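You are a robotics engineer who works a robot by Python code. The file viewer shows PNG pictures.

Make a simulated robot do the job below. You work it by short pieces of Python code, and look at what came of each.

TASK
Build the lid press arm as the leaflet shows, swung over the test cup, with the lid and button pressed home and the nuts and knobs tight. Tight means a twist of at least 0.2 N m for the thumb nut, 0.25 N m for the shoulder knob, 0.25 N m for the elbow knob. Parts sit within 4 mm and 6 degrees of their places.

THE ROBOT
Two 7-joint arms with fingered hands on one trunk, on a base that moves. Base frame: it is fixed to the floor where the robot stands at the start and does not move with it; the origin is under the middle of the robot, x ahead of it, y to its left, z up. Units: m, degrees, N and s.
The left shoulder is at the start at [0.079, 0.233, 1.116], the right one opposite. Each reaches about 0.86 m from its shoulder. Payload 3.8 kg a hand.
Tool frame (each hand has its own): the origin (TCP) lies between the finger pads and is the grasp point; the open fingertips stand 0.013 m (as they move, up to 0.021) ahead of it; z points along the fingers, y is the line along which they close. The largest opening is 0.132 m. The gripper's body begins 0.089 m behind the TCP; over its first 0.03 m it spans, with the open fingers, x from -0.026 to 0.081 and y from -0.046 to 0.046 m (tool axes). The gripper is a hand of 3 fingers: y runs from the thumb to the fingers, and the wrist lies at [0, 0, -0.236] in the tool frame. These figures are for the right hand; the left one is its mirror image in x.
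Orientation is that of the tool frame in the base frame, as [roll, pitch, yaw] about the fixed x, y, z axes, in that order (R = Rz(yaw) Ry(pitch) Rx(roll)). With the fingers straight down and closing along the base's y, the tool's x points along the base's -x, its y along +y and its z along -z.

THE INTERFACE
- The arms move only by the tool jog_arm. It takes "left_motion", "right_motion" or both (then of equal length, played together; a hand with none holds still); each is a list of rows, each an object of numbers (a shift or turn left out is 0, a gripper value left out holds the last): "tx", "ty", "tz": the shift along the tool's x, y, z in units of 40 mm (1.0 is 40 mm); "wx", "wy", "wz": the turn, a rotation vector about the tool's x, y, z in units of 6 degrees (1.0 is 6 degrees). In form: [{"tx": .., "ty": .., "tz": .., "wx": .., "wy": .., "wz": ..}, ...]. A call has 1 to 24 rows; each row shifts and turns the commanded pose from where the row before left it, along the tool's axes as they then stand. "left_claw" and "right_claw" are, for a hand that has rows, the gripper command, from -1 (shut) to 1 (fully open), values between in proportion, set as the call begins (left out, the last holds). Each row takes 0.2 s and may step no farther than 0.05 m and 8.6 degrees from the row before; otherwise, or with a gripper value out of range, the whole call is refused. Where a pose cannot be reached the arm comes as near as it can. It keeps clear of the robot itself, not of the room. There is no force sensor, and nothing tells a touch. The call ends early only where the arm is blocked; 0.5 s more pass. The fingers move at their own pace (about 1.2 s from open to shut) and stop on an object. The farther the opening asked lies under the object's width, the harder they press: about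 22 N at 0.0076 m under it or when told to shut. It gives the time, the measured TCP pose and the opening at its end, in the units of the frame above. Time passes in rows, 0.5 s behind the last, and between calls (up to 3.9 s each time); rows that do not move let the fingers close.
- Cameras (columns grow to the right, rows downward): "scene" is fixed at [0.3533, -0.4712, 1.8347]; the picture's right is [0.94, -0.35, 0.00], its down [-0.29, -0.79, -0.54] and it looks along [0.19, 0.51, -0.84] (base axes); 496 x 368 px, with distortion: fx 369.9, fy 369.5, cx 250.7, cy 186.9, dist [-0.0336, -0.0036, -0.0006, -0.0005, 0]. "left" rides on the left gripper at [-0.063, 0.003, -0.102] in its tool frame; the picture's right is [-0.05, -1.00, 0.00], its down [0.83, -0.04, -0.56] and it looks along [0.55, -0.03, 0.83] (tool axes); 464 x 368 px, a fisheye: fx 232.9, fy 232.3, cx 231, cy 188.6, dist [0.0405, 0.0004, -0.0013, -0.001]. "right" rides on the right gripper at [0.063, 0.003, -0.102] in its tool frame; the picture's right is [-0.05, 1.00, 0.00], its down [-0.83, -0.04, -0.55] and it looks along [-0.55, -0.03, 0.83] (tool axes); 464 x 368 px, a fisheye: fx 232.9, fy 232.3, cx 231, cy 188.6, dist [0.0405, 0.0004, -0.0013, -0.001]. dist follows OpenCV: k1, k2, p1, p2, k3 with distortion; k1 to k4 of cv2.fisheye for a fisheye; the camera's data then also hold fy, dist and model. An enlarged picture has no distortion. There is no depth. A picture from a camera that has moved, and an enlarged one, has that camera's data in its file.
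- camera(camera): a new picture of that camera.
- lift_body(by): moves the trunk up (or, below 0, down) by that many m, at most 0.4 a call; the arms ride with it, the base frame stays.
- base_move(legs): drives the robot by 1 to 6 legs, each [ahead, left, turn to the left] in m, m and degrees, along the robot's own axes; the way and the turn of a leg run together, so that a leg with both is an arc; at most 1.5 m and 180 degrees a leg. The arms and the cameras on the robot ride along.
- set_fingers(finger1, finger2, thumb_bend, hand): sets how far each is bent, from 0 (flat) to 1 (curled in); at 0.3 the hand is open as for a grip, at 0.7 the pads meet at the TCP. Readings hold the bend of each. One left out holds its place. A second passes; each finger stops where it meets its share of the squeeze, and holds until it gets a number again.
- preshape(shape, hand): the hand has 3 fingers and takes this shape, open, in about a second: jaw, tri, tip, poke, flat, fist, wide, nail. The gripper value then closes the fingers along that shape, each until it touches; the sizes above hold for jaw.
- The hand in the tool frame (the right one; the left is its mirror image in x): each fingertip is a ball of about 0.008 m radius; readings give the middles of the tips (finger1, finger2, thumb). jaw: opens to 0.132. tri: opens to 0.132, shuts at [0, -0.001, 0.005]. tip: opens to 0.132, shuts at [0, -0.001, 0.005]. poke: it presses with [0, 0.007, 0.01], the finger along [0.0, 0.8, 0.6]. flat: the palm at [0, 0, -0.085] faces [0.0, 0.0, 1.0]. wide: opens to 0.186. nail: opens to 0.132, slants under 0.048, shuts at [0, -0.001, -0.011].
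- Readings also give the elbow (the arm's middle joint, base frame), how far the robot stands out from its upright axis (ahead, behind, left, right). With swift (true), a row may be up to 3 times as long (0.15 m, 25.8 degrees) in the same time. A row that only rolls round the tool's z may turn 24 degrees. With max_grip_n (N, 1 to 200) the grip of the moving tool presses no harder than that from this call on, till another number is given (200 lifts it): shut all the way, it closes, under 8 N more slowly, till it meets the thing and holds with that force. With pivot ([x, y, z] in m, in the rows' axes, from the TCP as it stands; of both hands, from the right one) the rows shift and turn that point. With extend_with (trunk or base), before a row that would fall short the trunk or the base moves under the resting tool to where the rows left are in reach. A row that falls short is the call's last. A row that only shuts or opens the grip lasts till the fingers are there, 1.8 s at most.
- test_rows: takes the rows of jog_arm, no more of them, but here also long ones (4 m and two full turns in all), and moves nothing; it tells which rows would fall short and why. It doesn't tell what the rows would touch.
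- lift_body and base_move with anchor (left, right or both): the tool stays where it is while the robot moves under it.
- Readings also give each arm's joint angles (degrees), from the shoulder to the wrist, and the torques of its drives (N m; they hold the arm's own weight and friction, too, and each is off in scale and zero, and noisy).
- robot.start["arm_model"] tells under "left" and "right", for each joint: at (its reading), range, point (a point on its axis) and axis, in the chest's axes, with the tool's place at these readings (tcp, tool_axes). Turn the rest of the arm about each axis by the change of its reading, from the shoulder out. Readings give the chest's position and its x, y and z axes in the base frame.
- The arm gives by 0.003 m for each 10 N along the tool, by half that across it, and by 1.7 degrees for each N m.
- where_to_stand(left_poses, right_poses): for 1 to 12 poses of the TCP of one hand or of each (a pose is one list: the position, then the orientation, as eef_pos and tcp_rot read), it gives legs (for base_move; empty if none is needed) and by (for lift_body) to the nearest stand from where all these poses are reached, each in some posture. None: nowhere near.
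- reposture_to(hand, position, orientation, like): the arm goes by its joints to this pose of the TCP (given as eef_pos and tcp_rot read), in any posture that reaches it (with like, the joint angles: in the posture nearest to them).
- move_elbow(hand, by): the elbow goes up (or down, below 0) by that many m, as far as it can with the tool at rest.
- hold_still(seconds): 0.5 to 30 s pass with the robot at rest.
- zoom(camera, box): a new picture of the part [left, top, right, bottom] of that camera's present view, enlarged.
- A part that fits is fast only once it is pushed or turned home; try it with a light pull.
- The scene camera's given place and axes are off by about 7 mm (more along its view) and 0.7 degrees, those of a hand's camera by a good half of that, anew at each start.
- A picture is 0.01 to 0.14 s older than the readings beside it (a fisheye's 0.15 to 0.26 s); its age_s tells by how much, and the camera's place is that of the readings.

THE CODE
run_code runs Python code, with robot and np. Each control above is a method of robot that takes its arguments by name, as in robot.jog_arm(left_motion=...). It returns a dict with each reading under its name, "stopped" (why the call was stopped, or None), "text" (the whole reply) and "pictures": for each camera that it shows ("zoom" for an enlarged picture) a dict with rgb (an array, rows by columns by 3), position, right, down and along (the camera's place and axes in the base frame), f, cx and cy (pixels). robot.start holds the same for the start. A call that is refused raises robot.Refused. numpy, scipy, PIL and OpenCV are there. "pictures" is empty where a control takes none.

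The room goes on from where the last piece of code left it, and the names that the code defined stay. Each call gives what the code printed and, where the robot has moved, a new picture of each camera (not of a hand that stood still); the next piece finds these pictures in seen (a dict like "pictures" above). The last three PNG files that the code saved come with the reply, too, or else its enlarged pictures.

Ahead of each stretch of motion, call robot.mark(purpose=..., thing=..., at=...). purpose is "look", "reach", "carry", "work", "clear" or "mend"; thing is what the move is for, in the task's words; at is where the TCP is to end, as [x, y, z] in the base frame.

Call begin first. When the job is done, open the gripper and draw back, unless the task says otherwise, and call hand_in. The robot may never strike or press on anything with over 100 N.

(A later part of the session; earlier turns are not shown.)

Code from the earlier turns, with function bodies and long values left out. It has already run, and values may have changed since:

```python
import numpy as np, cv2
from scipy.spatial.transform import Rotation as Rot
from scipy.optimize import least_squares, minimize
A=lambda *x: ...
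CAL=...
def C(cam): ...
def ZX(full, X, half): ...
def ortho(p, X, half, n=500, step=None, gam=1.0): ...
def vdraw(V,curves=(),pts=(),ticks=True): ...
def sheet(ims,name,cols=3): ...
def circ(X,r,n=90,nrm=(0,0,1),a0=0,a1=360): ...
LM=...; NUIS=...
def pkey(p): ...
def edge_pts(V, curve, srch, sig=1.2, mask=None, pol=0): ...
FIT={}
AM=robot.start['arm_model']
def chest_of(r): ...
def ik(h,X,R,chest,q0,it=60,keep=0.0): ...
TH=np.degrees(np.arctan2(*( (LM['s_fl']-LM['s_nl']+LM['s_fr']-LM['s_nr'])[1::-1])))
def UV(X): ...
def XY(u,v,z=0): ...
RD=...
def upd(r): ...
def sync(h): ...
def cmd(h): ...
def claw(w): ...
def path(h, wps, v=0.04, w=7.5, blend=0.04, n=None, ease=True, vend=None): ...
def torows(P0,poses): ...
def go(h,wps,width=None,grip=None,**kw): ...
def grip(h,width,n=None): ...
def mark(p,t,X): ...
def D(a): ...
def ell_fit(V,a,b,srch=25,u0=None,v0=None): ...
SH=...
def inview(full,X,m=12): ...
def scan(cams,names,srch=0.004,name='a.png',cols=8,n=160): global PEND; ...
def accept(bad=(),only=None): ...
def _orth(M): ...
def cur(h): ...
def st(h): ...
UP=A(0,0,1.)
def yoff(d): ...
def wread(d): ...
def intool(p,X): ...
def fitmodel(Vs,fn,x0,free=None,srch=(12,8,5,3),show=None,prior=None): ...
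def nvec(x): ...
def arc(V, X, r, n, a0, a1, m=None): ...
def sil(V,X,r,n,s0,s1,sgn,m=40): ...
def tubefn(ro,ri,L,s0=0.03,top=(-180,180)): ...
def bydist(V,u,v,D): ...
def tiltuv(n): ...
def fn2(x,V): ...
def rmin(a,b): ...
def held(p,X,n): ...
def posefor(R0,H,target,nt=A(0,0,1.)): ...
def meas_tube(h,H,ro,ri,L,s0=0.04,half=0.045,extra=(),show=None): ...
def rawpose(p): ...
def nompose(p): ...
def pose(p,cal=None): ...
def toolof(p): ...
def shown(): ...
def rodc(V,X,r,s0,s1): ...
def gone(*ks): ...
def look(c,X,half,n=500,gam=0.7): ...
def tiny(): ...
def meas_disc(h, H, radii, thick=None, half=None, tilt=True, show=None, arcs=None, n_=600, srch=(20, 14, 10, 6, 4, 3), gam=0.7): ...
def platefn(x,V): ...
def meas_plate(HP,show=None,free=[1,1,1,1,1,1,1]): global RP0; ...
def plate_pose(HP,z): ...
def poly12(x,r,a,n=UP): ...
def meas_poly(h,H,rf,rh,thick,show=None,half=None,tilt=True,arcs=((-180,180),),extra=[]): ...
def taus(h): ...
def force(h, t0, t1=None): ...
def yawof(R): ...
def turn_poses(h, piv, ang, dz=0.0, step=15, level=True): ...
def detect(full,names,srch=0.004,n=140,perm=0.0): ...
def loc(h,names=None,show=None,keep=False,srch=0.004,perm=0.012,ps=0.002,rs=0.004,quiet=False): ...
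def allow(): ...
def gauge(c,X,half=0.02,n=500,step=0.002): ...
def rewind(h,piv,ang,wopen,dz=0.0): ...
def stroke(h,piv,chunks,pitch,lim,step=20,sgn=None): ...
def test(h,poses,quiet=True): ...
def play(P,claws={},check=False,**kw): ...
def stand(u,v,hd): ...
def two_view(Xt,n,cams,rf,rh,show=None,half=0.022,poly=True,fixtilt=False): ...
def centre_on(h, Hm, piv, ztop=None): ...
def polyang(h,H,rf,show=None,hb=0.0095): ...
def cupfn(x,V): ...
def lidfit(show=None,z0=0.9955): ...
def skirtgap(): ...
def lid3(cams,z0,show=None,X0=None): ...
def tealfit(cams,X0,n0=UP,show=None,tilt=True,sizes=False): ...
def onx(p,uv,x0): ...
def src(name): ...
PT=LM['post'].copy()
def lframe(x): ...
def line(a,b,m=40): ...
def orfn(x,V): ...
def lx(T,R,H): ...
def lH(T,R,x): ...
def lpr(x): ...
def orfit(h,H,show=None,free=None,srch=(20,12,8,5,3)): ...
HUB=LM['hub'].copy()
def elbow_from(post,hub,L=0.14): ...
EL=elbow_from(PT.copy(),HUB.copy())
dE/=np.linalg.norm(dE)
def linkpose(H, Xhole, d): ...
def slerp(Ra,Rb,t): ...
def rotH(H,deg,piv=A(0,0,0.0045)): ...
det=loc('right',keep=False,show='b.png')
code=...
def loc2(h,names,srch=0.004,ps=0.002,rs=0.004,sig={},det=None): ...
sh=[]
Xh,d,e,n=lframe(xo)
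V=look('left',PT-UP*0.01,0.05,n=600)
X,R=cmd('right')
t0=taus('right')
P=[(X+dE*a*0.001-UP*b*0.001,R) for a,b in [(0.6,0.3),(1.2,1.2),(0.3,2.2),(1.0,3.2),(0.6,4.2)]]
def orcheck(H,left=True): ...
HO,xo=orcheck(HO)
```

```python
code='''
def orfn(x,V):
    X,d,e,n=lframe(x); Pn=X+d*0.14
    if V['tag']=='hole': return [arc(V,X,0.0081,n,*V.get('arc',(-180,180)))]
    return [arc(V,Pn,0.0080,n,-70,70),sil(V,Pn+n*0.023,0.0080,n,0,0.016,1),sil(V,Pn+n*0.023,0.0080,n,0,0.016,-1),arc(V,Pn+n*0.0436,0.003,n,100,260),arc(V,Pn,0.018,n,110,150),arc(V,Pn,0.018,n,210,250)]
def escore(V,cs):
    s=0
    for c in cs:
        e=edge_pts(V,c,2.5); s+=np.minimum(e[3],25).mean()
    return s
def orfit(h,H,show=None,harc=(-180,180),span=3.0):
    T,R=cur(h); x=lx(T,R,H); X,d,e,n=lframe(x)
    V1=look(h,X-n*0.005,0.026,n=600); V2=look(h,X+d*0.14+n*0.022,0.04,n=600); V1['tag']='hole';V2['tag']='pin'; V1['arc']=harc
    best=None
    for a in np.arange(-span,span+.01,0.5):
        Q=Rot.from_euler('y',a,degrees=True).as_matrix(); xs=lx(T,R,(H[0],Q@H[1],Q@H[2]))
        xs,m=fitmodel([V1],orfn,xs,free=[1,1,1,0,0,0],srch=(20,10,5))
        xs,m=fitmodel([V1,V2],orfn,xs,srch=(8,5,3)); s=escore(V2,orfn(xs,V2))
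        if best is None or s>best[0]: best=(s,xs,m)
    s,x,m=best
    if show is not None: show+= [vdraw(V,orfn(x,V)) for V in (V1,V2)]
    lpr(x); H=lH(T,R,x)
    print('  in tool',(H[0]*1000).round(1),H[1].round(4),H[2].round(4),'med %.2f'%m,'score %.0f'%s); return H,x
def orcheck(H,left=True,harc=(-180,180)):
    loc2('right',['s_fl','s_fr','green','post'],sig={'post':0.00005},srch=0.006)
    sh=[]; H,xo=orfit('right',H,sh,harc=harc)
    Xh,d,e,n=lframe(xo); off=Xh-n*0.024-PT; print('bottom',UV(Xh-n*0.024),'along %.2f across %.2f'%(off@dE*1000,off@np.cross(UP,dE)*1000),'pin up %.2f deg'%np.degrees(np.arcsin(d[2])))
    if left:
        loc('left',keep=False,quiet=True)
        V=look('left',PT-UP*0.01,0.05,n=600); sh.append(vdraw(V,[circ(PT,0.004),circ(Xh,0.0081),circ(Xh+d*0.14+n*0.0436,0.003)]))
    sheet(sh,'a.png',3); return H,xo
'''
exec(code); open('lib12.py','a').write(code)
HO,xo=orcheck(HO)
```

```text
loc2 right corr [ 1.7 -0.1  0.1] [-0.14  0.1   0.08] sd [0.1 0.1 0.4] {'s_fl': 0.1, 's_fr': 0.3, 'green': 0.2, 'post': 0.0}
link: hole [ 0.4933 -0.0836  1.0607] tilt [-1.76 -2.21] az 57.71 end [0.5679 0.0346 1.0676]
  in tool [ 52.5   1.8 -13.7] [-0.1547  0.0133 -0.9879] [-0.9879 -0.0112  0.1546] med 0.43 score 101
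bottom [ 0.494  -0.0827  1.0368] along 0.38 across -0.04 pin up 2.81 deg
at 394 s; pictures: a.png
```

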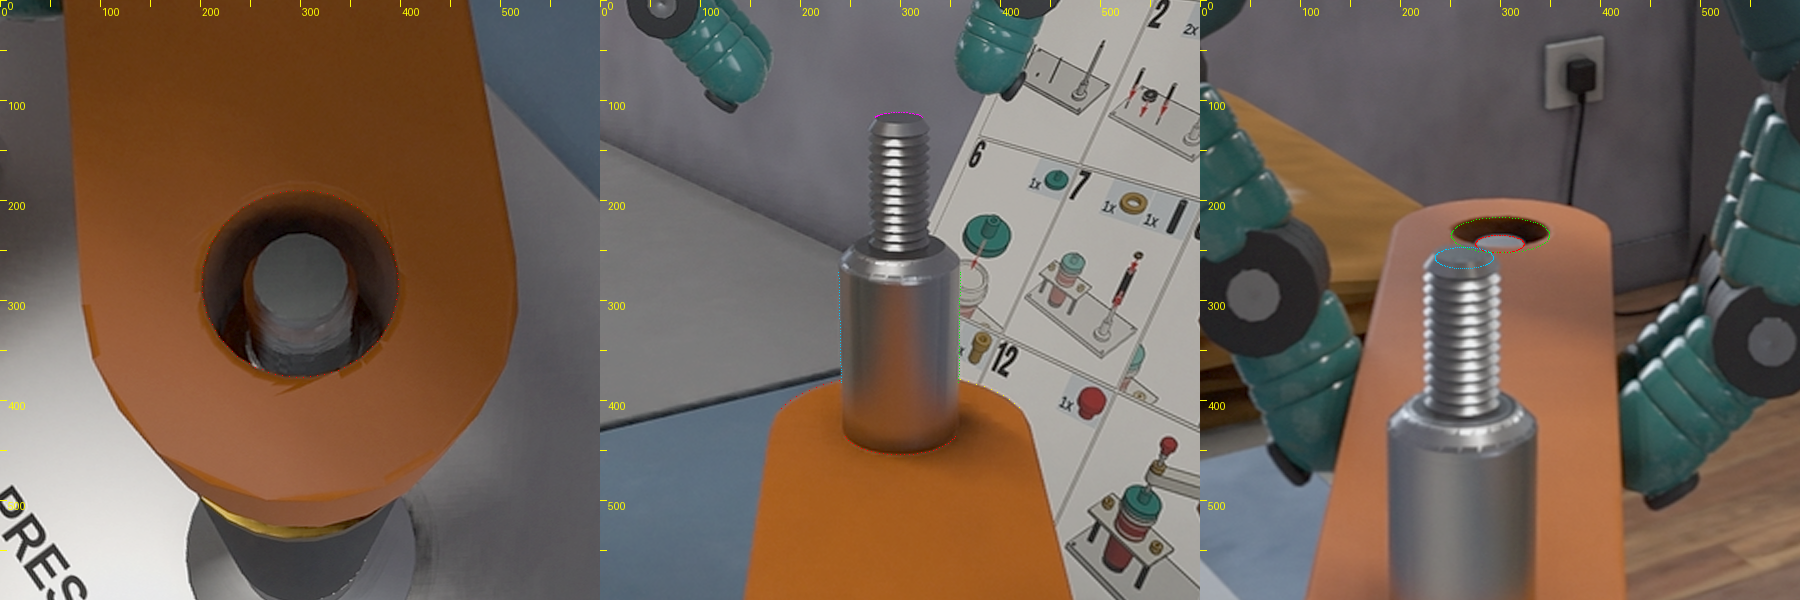

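```python
def slide(h,H,dz,pitch=0,along=0,n=6,wig=0.0,d=None):
    # lower by dz; pitch>0 lowers the far (pin) end, about the hole's middle
    d=dE if d is None else d
    X,R=cmd(h); Pb=H[0]-H[1]*0.02; B=X+R@Pb; e=np.cross(UP,d); P=[]
    for i in range(1,n+1):
        t=i/n; Ri=Rot.from_rotvec(e*np.radians(pitch)*min(1,t*1.5)).as_matrix()@R
        P.append((B-UP*dz*t+d*(along*min(1,2*t)+(wig*(-1)**i if i<n else 0))-Ri@Pb,Ri))
    play({h:P})
t0=taus('right')
slide('right',HO,0.008,pitch=1.9,n=5); st('right'); print(force('right',t0))
HO,xo=orcheck(HO,harc=(-140,140))
```

```text
right t 395.4 uvz [ 0.5225 -0.0389  1.0478] rpy [ 179.6   10.  -121.7] | meas-cmd mm [-1.2 -1.8 -0. ] deg [ 0.12 -0.39  0.13] | w 0.0307
   q [133.5, 66.2, -79.9, 114.1, 114.6, -82.2, -70.8] tau [17.1, 1.2, 3.61, -3.11, -0.09, 0.28, -0.01] elbow [ 0.412 -0.36   1.257] tips [[11.6, 23.7, 4.9], [-11.5, 24.4, 5.3], [-0.3, -23.0, 3.5]]
(array([0.3, 0.1, 0.9]), -0.02)
loc2 right corr [ 1.   1.1 -0.9] [-0.    0.12 -0.03] sd [0.1 0.1 0.4] {'s_fl': 0.0, 's_fr': 0.2, 'green': 0.1, 'post': 0.0}
link: hole [ 0.4936 -0.0831  1.0515] tilt [-0.72 -0.6 ] az 57.75 end [0.5683 0.0353 1.0537]
  in tool [ 52.5   1.7 -14. ] [-0.1569  0.0134 -0.9875] [-0.9876 -0.0102  0.1568] med 0.42 score 107
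bottom [ 0.4939 -0.0828  1.0275] along 0.23 across -0.01 pin up 0.89 deg
at 395 s; pictures: scene, right, a.png
```

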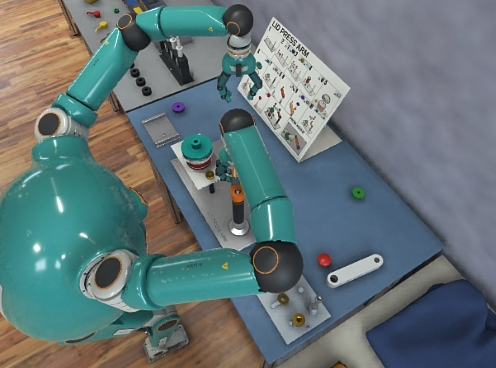

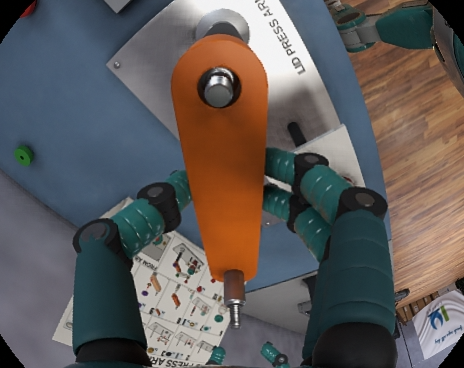

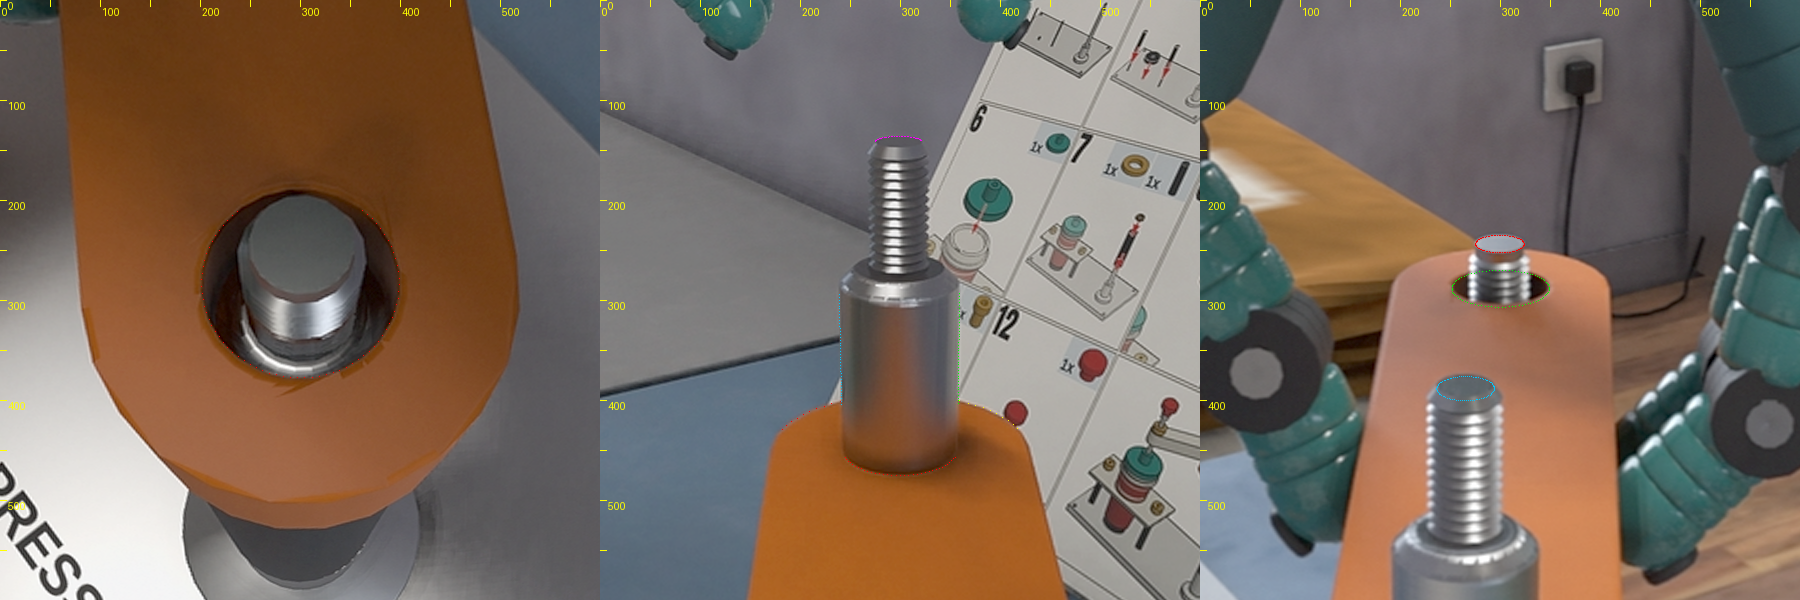

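```python
slide('right',HO,0.0128,pitch=0.5,n=6); st('right'); print(force('right',t0))
HO,xo=orcheck(HO,harc=(-110,110))
```

```text
right t 396.9 uvz [ 0.523  -0.0374  1.0344] rpy [ 179.5    9.4 -121.8] | meas-cmd mm [-0.7 -0.4 -0.2] deg [ 0.05 -0.25  0.07] | w 0.0307
   q [132.3, 65.8, -80.4, 114.8, 113.4, -81.5, -70.3] tau [17.21, 1.41, 3.43, -2.89, -0.14, 0.21, 0.0] elbow [ 0.415 -0.356  1.25 ] tips [[11.6, 23.7, 4.9], [-11.5, 24.4, 5.3], [-0.3, -23.0, 3.5]]
(array([0.3, 0.4, 1.1]), -0.01)
loc2 right corr [5.5 3.7 5.9] [-0.71  1.09 -0.11] sd [0.1 0.1 0.4] {'s_fl': 0.2, 's_fr': 1.7, 'green': 0.8, 'post': 0.0}
link: hole [ 0.4974 -0.0794  1.0447] tilt [0.7  0.63] az 57.54 end [0.5725 0.0387 1.0425]
  in tool [ 52.    1.8 -13.6] [-0.1578  0.0129 -0.9874] [-0.9874 -0.0114  0.1577] med 0.27 score 111
bottom [ 0.4971 -0.0797  1.0208] along 4.58 across -1.05 pin up -0.90 deg
at 397 s; pictures: scene, right, a.png
```

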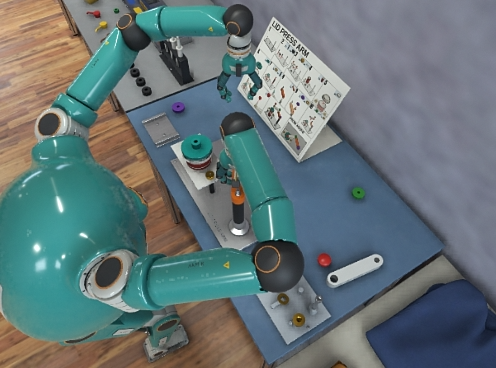

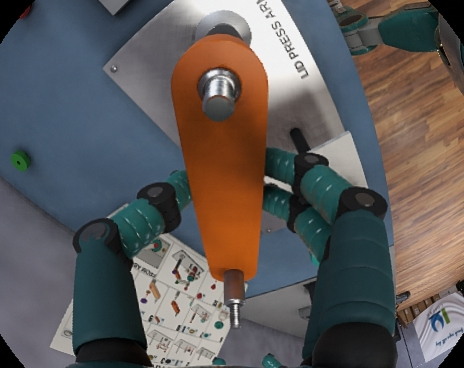

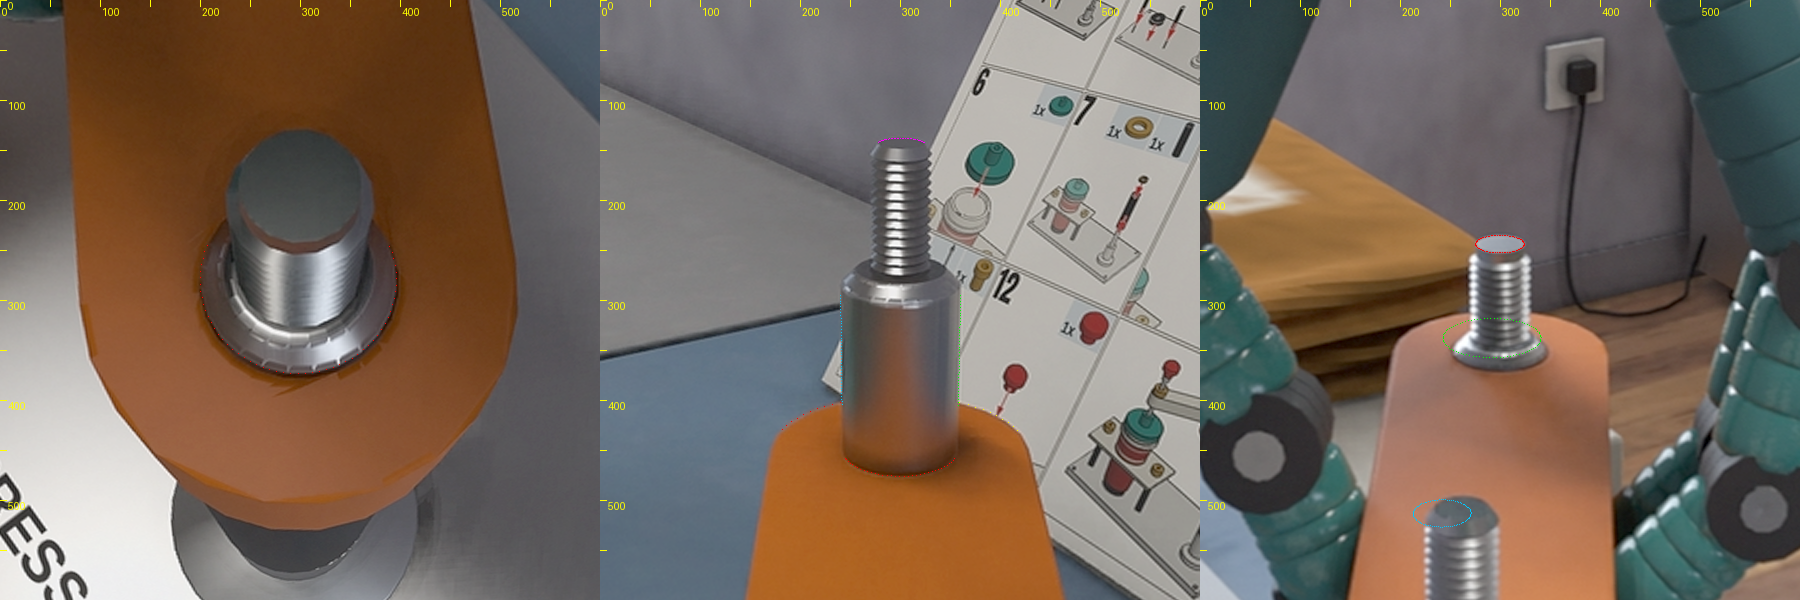

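```python
def ltop():
    loc('left',keep=False,quiet=True)
    return gauge('left',A(PT[0],PT[1],1.045),half=0.02,n=600,step=0.002)
g1=ltop(); s1=look('scene',A(PT[0],PT[1],1.02),0.035,n=600)['rgb']
slide('right',HO,0.002,n=2); st('right'); print(force('right',t0))
g2=ltop(); s2=look('scene',A(PT[0],PT[1],1.02),0.035,n=600)['rgb']
T,R=cur('right'); _,_=orfit('right',HO,None,harc=(-110,110))
sheet([g1,g2,s1,s2],'a.png',2)
```

```text
right t 397.4 uvz [ 0.5227 -0.0384  1.0336] rpy [ 179.7    9.3 -121.8] | meas-cmd mm [-1.  -1.4  1. ] deg [-0.04 -0.37 -0.  ] | w 0.0307
   q [132.2, 65.8, -80.4, 114.8, 113.3, -81.4, -70.3] tau [15.53, 0.77, 3.14, -2.51, -0.11, 0.13, -0.04] elbow [ 0.416 -0.356  1.25 ] tips [[11.6, 23.7, 4.9], [-11.5, 24.4, 5.3], [-0.3, -23.0, 3.5]]
(array([0.3, 0.3, 3.6]), -0.05)
link: hole [ 0.4931 -0.083   1.0392] tilt [0.05 0.53] az 57.60 end [0.5681 0.0352 1.038 ]
  in tool [ 51.9   1.7 -14.2] [-0.1705  0.0093 -0.9853] [-0.9853 -0.0112  0.1704] med 0.27 score 111
at 397 s; pictures: scene, a.png
```

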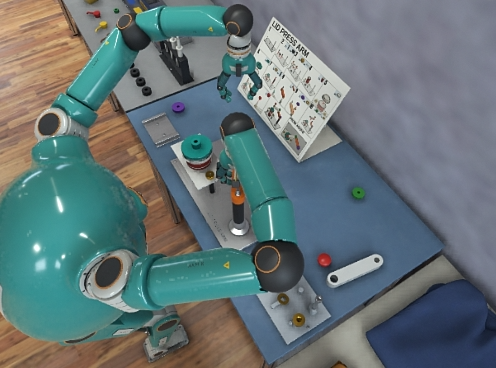

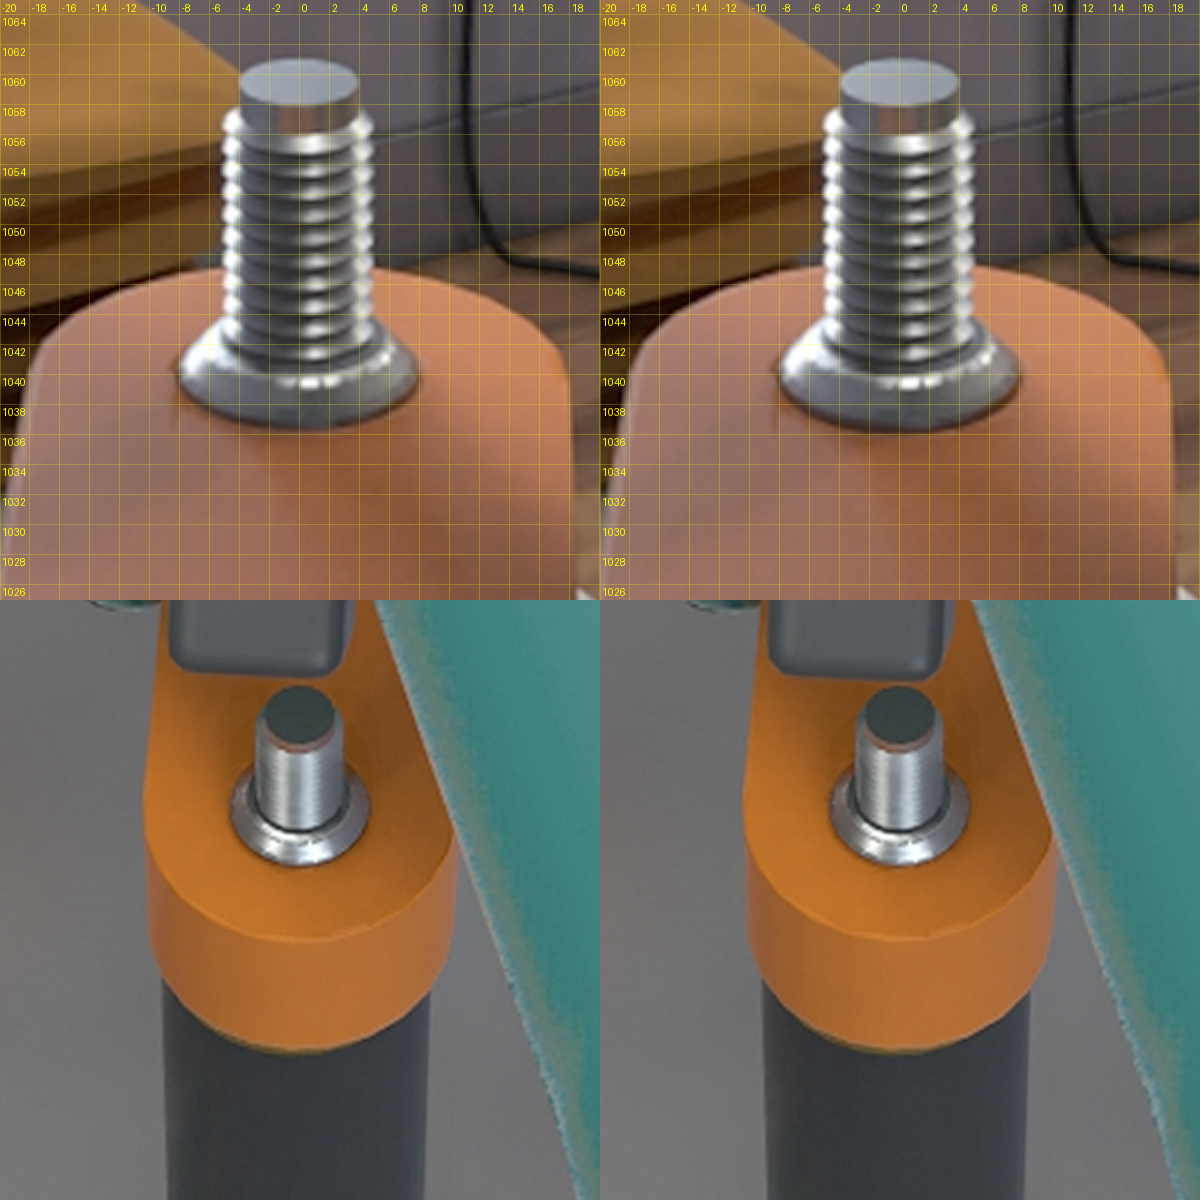

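```python
ZO=1.0393
def pinpos(cam,guess=None,show=None):
    g=A(EL[0],EL[1],ZO+0.0436) if guess is None else guess
    V=look(cam,g-UP*0.02,0.035,n=600)
    def P(x): return A(PT[0]+0.14*np.cos(x[0]),PT[1]+0.14*np.sin(x[0]),x[1])
    def fn(x,V):
        Pn=P(x); n=UP
        return [sil(V,Pn+n*0.023,0.0080,n,0,0.016,1),sil(V,Pn+n*0.023,0.0080,n,0,0.016,-1),arc(V,Pn+n*0.0436,0.003,n,-180,180)]
    x,m=fitmodel([V],fn,[np.arctan2(g[1]-PT[1],g[0]-PT[0]),ZO],srch=(20,12,8,5,3),show=show)
    Pn=P(x); print(cam,'pin',UV(Pn),'az %.2f'%(np.degrees(x[0])-TH),'to hub %.1f'%(np.linalg.norm((Pn-HUB)[:2])*1000),'med %.2f'%m); return Pn
loc('left',keep=False)
sh=[]; pinpos('left',show=sh); sheet(sh,'a.png')
```

```text
loc left corr [-1.4 -0.2 -1.9] [ 0.1  -0.03 -0.01] sd [0.3 0.2 0.2] s_fl:0.0 s_fr:0.0 t1:0.2 green:0.0 whB:0.0 bush:0.1 stR:0.0 post:0.1 stL:0.0 
left pin [0.5687 0.0352 1.0405] az 57.63 to hub 140.1 med 0.73
at 397 s; pictures: a.png
```

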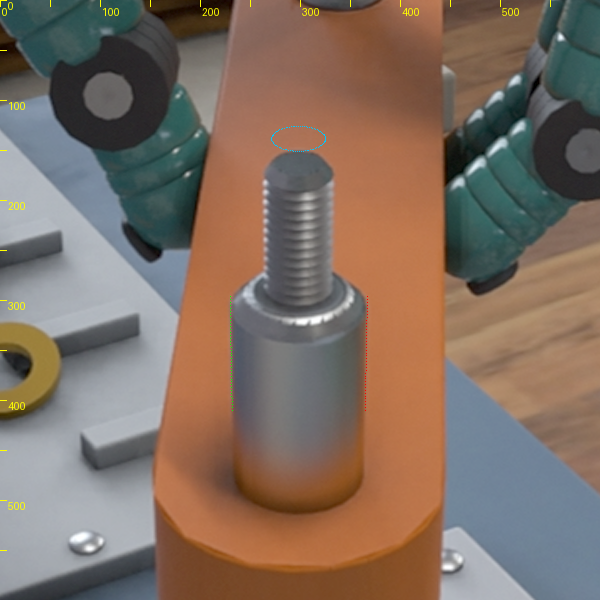

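```python
X,R=cmd('right')
mark('clear','orange arm',X+UP*0.07)
play({'right':[(X+UP*0.0008,R)]},{'right':claw(0.054)}); 
st('right')
loc('left',keep=False,quiet=True)
sh=[]; pinpos('left',show=sh)
PK=LM['purple']; print(UV(PK),SH['purple'])
sh.append(ortho(ZX(C('scene'),PK,0.14),PK,0.11,n=600,step=0.02,gam=0.8))
sh.append(look('scene',PK,0.04,n=600)['rgb'])
sheet(sh,'a.png')
```

```text
right t 398.6 uvz [ 0.5227 -0.0377  1.0324] rpy [ 179.6    9.3 -121.6] | meas-cmd mm [-1.  -0.7 -1. ] deg [-0.   -0.28  0.17] | w 0.0534
   q [132.1, 65.8, -80.4, 115.0, 113.2, -81.3, -70.3] tau [17.51, 1.41, 3.65, -3.18, -0.07, 0.13, -0.06] elbow [ 0.416 -0.356  1.25 ] tips [[12.0, 35.3, 4.7], [-12.3, 34.0, 5.1], [0.1, -36.3, 4.3]]
left pin [0.5687 0.0353 1.0403] az 57.65 to hub 140.1 med 0.51
[0.5504 0.466  0.8575] (0.0053, 0)
at 399 s; pictures: scene, right, a.png
```

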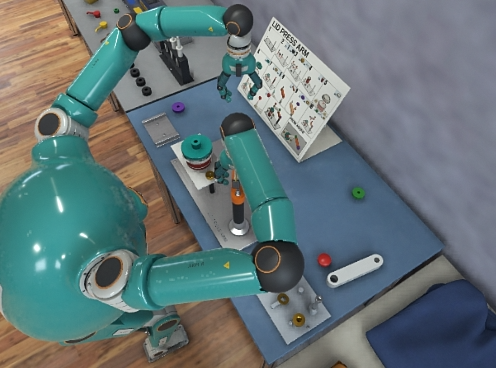

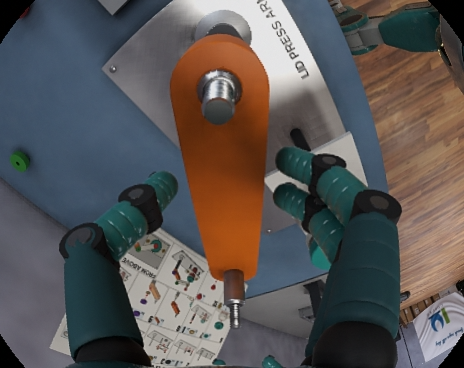

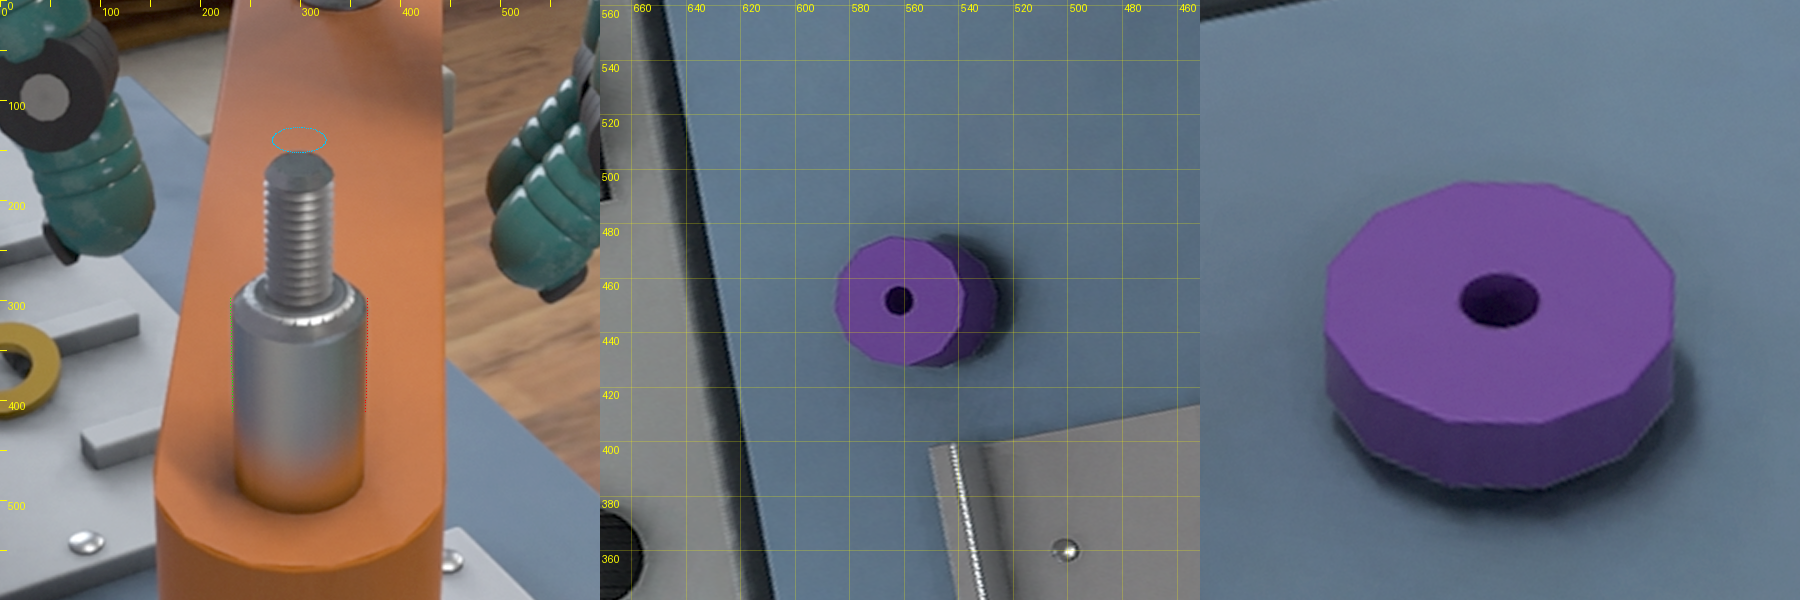

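```python
ch=chest_of(RD); qL=RD['left_joint angles']; qR=RD['right_joint angles']
print(AM['left']['range'])
for yw in (180,240,270,300,330,360):
    q,e,el=ik('left',PK+UP*0.005,D(yw),ch,qL); print('pick',yw,q.round(0),round(e,4),UV(el).round(2))
for yw in (240,300,340,360,380):
    q,e,el=ik('left',PT,D(yw),ch,qL); print('post',yw,q.round(0),round(e,4),UV(el).round(2))
print(FIT['w2b'],FIT['w3b'])
```

```text
[[-66.0, 170.0], [-23.0, 147.0], [-147.0, 147.0], [2.0, 144.0], [-164.0, 164.0], [-115.0, 115.0], [-172.0, 172.0]]
pick 180 [ 99.  99. -85. 106. -80.  74. -62.] 0.0 [0.28 0.57 1.17]
pick 240 [102.  99. -89. 106. -80.  74.  -2.] 0.0 [0.28 0.57 1.18]
pick 270 [104.  99. -91. 106. -80.  73.  28.] 0.0 [0.28 0.57 1.18]
pick 300 [106.  99. -94. 106. -79.  73.  57.] 0.0 [0.28 0.57 1.18]
pick 330 [109.  99. -97. 106. -79.  72.  87.] 0.0 [0.28 0.57 1.18]
pick 360 [111.  99. -99. 106. -79.  72. 117.] 0.0 [0.28 0.57 1.19]
post 240 [141.  25. -78.  81. -63.  93.  57.] 0.0 [0.45 0.21 1.27]
post 300 [146.  26. -85.  81. -57.  88. 114.] 0.0001 [0.44 0.21 1.29]
post 340 [149.  26. -90.  81. -52.  85. 152.] 0.0 [0.43 0.21 1.31]
post 360 [151.  26. -93.  81. -50.  83. 171.] 0.0 [0.42 0.21 1.31]
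post 380 [ 170.   20. -121.   80.  -21.   70.  172.] 0.0004 [0.35 0.17 1.37]
{'X': array([ 0.535 , -0.167 ,  0.8563]), 'n': array([0.1813, 0.2757, 0.944 ]), 'r': array([0.016 , 0.0085]), 'med': 0.7551096178016005, 'tilt': 19.264655933238654} {'X': array([ 0.5409, -0.2334,  0.857 ]), 'n': array([0.3406, 0.1233, 0.9321]), 'r': array([0.016 , 0.0085]), 'med': 0.4472124999905356, 'tilt': 21.235197806922955}
at 399 s; pictures: none, as the robot has not moved
```

```python
V=look('scene',PK,0.04,n=600)
fn=lambda x,V:[poly12(x[:3],x[4],np.degrees(x[3]))]
rs=[fitmodel([V],fn,[*PK,np.radians(a),0.0232],free=[1,1,0,1,1],srch=(16,10,6,4,3)) for a in (0,10,20)]
x,m=min(rs,key=lambda r:r[1]); aK=(np.degrees(x[3])-TH)%30; print(UV(x[:3]),aK,x[4],m)
ywL=300+((aK+15)%30-15); RL=D(ywL); print(ywL)
GL=PK-RL@A(0,yoff(0.0465),0); GL[2]=0.8555
XL,RL0=cmd('left')
W2=FIT['w2b']['X'].copy(); n2=FIT['w2b']['n'].copy()
Rw2=D(233)@Rot.from_euler('x',-1.6,degrees=True).as_matrix()
G2=W2-n2*0.002-Rw2@A(0,0.0010,0); G2[2]=0.8625
XR,RR0=cmd('right')
wR=[(A(XR[0],XR[1],1.10),RR0),(XY(0.50,-0.17,1.10),slerp(RR0,Rw2,0.6)),(G2+UP*0.11,Rw2),(G2+UP*0.02,Rw2)]
wL=[(XY(0.58,0.38,1.06),slerp(RL0,RL,0.65)),(GL+UP*0.10,RL),(GL+UP*0.028,RL)]
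PR=path('right',wR,v=0.038,blend=0.035); PL=path('left',wL,v=0.038,blend=0.04); n=max(len(PR),len(PL))
PR=path('right',wR,v=0.038,blend=0.035,n=n); PL=path('left',wL,v=0.038,blend=0.04,n=n)
for a,b in zip(PR,PL): print(UV(a[0]).round(3),UV(b[0]).round(3))
print(test('right',PR),test('left',PL))
```

```text
[0.5503 0.4658 0.8575] 11.821124720735586 0.023219720638111056 0.26233213747275774
311.8211247207356
[ 0.524 -0.037  1.042] [0.647 0.178 1.098]
[ 0.524 -0.037  1.067] [0.639 0.202 1.093]
[ 0.521 -0.05   1.095] [0.629 0.233 1.087]
[ 0.516 -0.082  1.1  ] [0.619 0.264 1.082]
[ 0.51  -0.115  1.1  ] [0.608 0.295 1.076]
[ 0.504 -0.147  1.099] [0.598 0.326 1.07 ]
[ 0.5   -0.177  1.086] [0.589 0.353 1.064]
[ 0.498 -0.199  1.062] [0.581 0.377 1.054]
[ 0.497 -0.219  1.035] [0.572 0.404 1.031]
[ 0.496 -0.239  1.009] [0.565 0.426 1.004]
[ 0.495 -0.257  0.981] [0.557 0.447 0.979]
[ 0.494 -0.266  0.949] [0.553 0.46  0.954]
[ 0.494 -0.266  0.916] [0.551 0.467 0.919]
[ 0.494 -0.266  0.891] [0.551 0.467 0.892]
[ 0.494 -0.266  0.883] [0.551 0.467 0.884]
True True
at 399 s; pictures: scene, 2925_zoom.png
```

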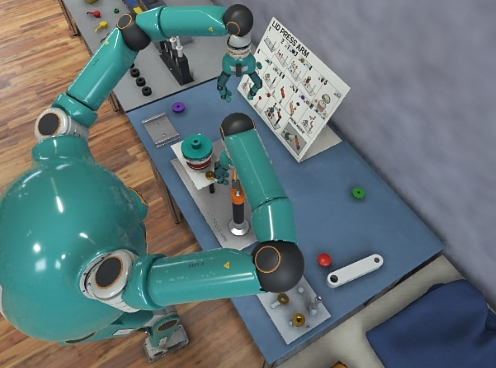

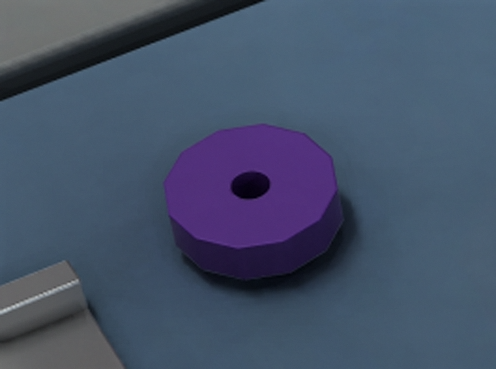

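```python
mark('reach','washer and shoulder knob',G2)
play({'right':PR,'left':PL},{'left':claw(0.064)},max_grip_n=10); st('right'); st('left')
loc('right',keep=False); loc('left',keep=False)
sh=[]
p=C('right')
H2,X2,n2m,V=meas_disc('right',held(p,W2,n2),[0.016,0.0085],tilt=True,show=sh,half=0.03)
p=C('left')
HK,XK,nK,V=meas_poly('left',held(p,PK,UP),0.0232,0.0053,0.018,show=sh,tilt=False)
sheet(sh,'a.png')
```

```text
right t 402.1 uvz [ 0.4926 -0.2662  0.8819] rpy [ 178.4    0.2 -126.8] | meas-cmd mm [-1.4  0.1 -0.6] deg [ 0.21 -0.13  0.17] | w 0.0536
   q [111.5, 96.0, -92.4, 125.7, 99.3, -74.6, -91.5] tau [11.86, 2.07, 3.25, -1.09, -0.07, 0.03, -0.04] elbow [ 0.299 -0.483  1.196] tips [[12.0, 35.3, 4.7], [-12.3, 34.0, 5.1], [0.1, -36.3, 4.3]]
left t 402.1 uvz [0.5506 0.4677 0.8832] rpy [179.7  -0.1 -48.3] | meas-cmd mm [-0.4  1.2 -0.3] deg [-0.22  0.17 -0.1 ] | w 0.0634
   q [110.3, 100.1, -95.8, 105.3, -77.8, 75.0, 68.4] tau [7.92, 4.15, 7.25, -0.87, -0.02, 0.0, -0.13] elbow [0.279 0.574 1.19 ] tips [[-11.9, 39.9, 4.9], [12.2, 39.1, 4.5], [0.3, -41.8, 3.7]]
loc right corr [ 0.8 -0.5 -1. ] [-0.01 -0.   -0.06] sd [0.5 0.6 0.3] t1:0.0 whB:0.0 FEW
loc left corr [ 0.  -0.5 -0. ] [-0.    0.04  0.12] sd [0.4 0.3 0.6] s_nl:0.0 s_fl:0.0 purple:0.0 
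disc top [ 0.4939 -0.2649  0.8558] tilt [12.95 14.65] med 0.25
  in tool [-1.6  0.1 25.1] [-0.332  0.001 -0.943]
top [0.5504 0.4659 0.8575] tilt [-0.  0.] med 0.23 ang 22.8
  in tool [ 0.9  1.  25.7] [ 0.     0.005 -1.   ]
at 402 s; pictures: scene, right, left, a.png
```

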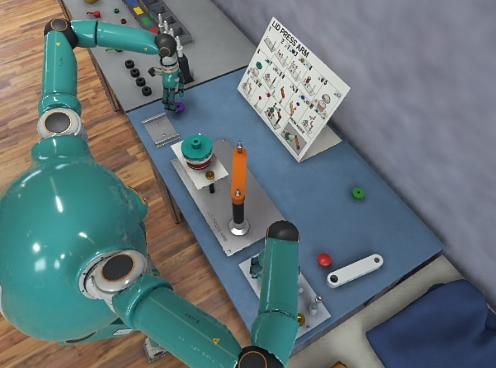

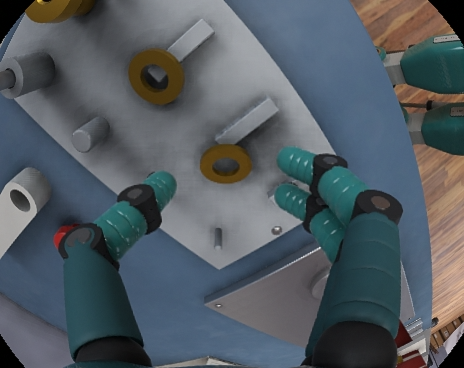

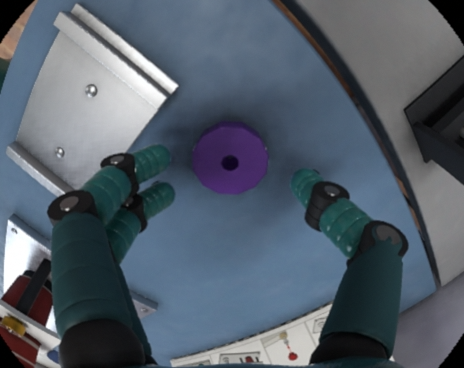

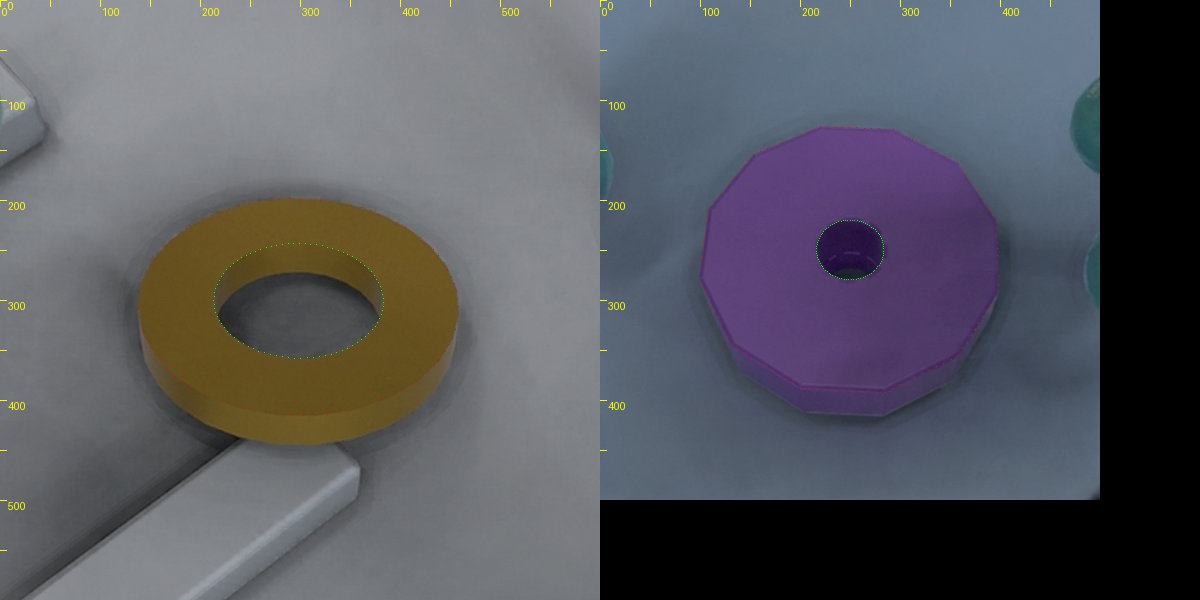

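```python
sync('right'); sync('left')
XR,RR=cmd('right'); XL,RL=cmd('left'); t0R=taus('right'); t0L=taus('left')
Xg=XR+RR@(H2[0]-H2[1]*0.002-A(0,0.001,0)); Xg[2]=XR[2]-0.0192
XgL=XL+RL@(HK[0]-A(0,0.0008,0)); XgL[2]=XL[2]-0.0276
mark('reach','washer and shoulder knob',Xg)
n=6
PR=path('right',[(A(Xg[0],Xg[1],XR[2]-0.004),RR),(Xg,RR)],n=n,blend=0.002); PL=path('left',[(XgL,RL)],n=n)
play({'right':PR,'left':PL},{'right':claw(0.040)}); st('right'); st('left'); print(force('right',t0R),force('left',t0L))
sh=[]
p=C('right')
H2,X2,n2m,V=meas_disc('right',held(p,W2,n2),[0.016,0.0085],tilt=True,show=sh,half=0.036)
p=C('left')
HK,XK,nK,V=meas_poly('left',held(p,PK,UP),0.0232,0.0053,0.018,show=sh,tilt=False,half=0.045)
sheet(sh,'a.png')
```

```text
right t 403.8 uvz [ 0.4944 -0.266   0.863 ] rpy [ 178.6    0.3 -126.8] | meas-cmd mm [ 0.1 -0.   1.3] deg [-0.11 -0.24  0.07] | w 0.04
   q [109.2, 94.9, -93.1, 125.6, 96.7, -72.3, -90.7] tau [11.7, 1.58, 2.73, -0.51, 0.08, 0.05, 0.0] elbow [ 0.304 -0.482  1.187] tips [[12.2, 27.9, 4.6], [-12.2, 28.7, 4.8], [0.7, -28.7, 4.3]]
left t 403.8 uvz [0.5501 0.4666 0.8552] rpy [179.8  -0.1 -48.2] | meas-cmd mm [-0.9  0.2 -0.4] deg [ 0.03 -0.1   0.  ] | w 0.0634
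   q [107.2, 98.7, -96.7, 105.3, -79.4, 70.9, 69.0] tau [7.8, 4.44, 6.77, -0.63, -0.1, -0.08, 0.02] elbow [0.286 0.57  1.184] tips [[-11.9, 39.9, 4.9], [12.2, 39.1, 4.5], [0.3, -41.8, 3.7]]
(array([ 0.6, -0.7,  1.4]), 0.03) (array([-0.4,  0. ,  1.4]), -0.14)
disc top [ 0.4936 -0.2646  0.8562] tilt [12.92 14.63] med 0.25
  in tool [-0.6  1.3  6.8] [-0.332 -0.003 -0.943]
top [0.5508 0.4648 0.8554] tilt [-0.  0.] med 0.53 ang 22.6
  in tool [ 1.8  0.8 -0.2] [ 0.001  0.004 -1.   ]
at 404 s; pictures: scene, right, left, a.png
```

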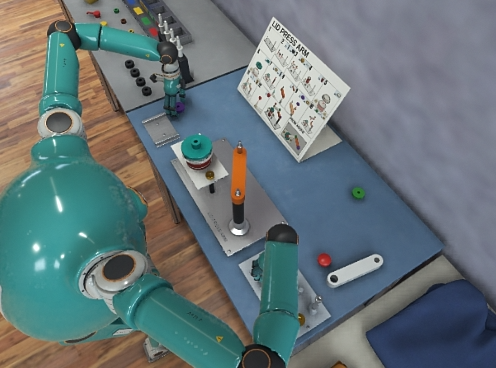

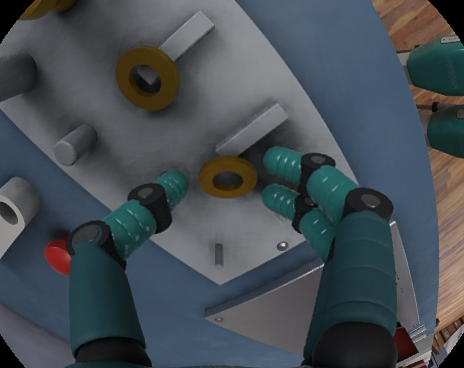

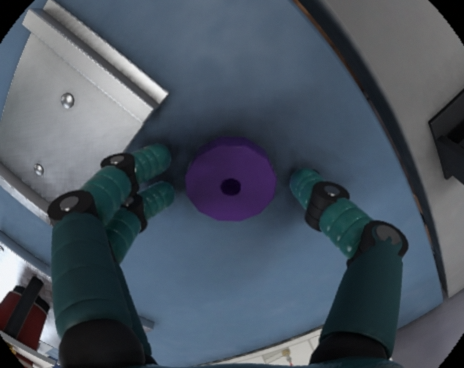

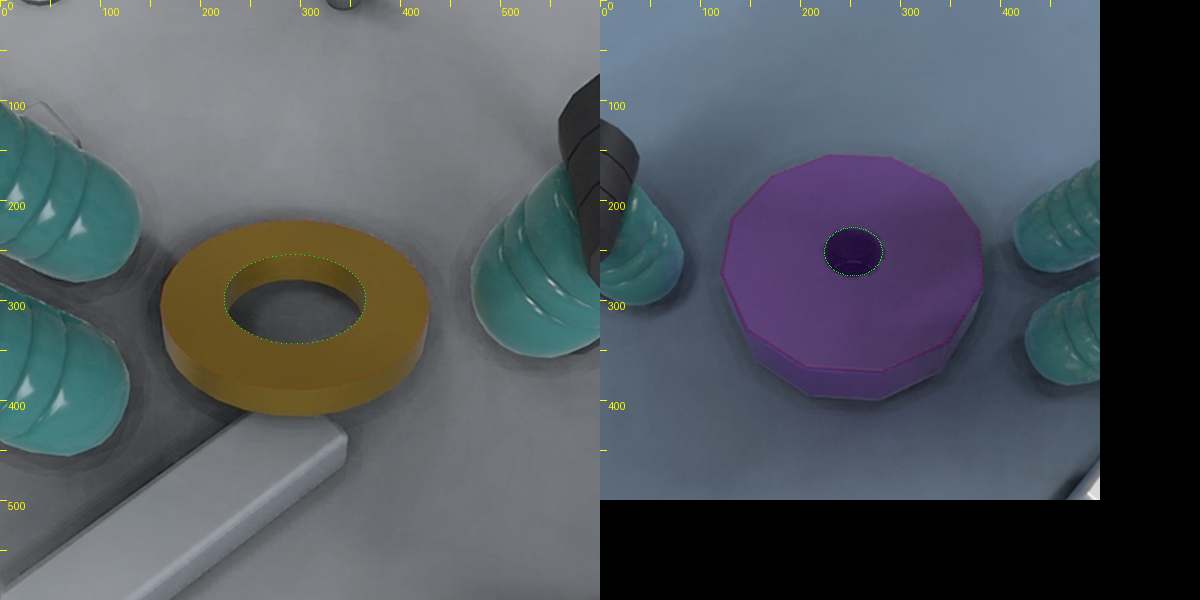

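```python
XR,RR=cmd('right')
play({'right':[(XR-UP*0.001,RR)]}); print(force('right',t0R))
play({'right':[cmd('right')],'left':[cmd('left')]},{'right':-1,'left':-1},max_grip_n=8); st('right'); st('left'); print(force('right',t0R),force('left',t0L))
sh=[]
H2b,X2,n2m,V=meas_disc('right',H2,[0.016,0.0085],tilt=True,show=sh,half=0.03,arcs={0:[(-45,35),(135,225)]},srch=(25,14,10,6,4,3))
HK,XK,nK,V=meas_poly('left',(A(0,0.0008,-0.002),A(0,0,-1)),0.0232,0.0053,0.018,show=sh,tilt=False,half=0.04)
sheet(sh,'a.png')
```

```text
(array([ 0.7, -2.1,  5.5]), 0.02)
right t 405.8 uvz [ 0.4939 -0.2653  0.8628] rpy [ 178.7    0.3 -126.8] | meas-cmd mm [-0.4  0.7  2.1] deg [-0.18 -0.26  0.1 ] | w 0.024
   q [109.1, 94.8, -93.0, 125.7, 96.7, -72.2, -90.5] tau [9.78, 1.52, 2.73, -1.04, 0.25, 0.06, -0.04] elbow [ 0.304 -0.482  1.187] tips [[11.8, 20.5, 4.8], [-11.6, 15.0, 4.2], [-0.6, -20.4, 3.8]]
left t 405.8 uvz [0.5502 0.4665 0.8552] rpy [179.8  -0.1 -48.2] | meas-cmd mm [-0.9  0.1 -0.4] deg [ 0.02 -0.12 -0.01] | w 0.0398
   q [107.2, 98.7, -96.7, 105.3, -79.4, 70.9, 69.0] tau [8.08, 4.81, 7.08, -0.86, 0.04, -0.02, -0.04] elbow [0.286 0.57  1.184] tips [[-11.9, 27.9, 5.3], [11.8, 27.3, 5.0], [-0.6, -28.7, 4.6]]
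(array([ 0.8, -0.8,  3. ]), 0.01) (array([ 0.1,  0.1, -0.1]), -0.09)
disc top [ 0.4923 -0.2642  0.8568] tilt [ 8.59 16.97] med 0.25
  in tool [0.2 1.8 6.1] [-0.321  0.08  -0.944]
top [0.5496 0.4649 0.8577] tilt [0.09 0.2 ] med 0.52 ang 23.5
  in tool [ 0.8  1.5 -2.5] [-0.  0. -1.]
at 406 s; pictures: scene, right, left, a.png
```

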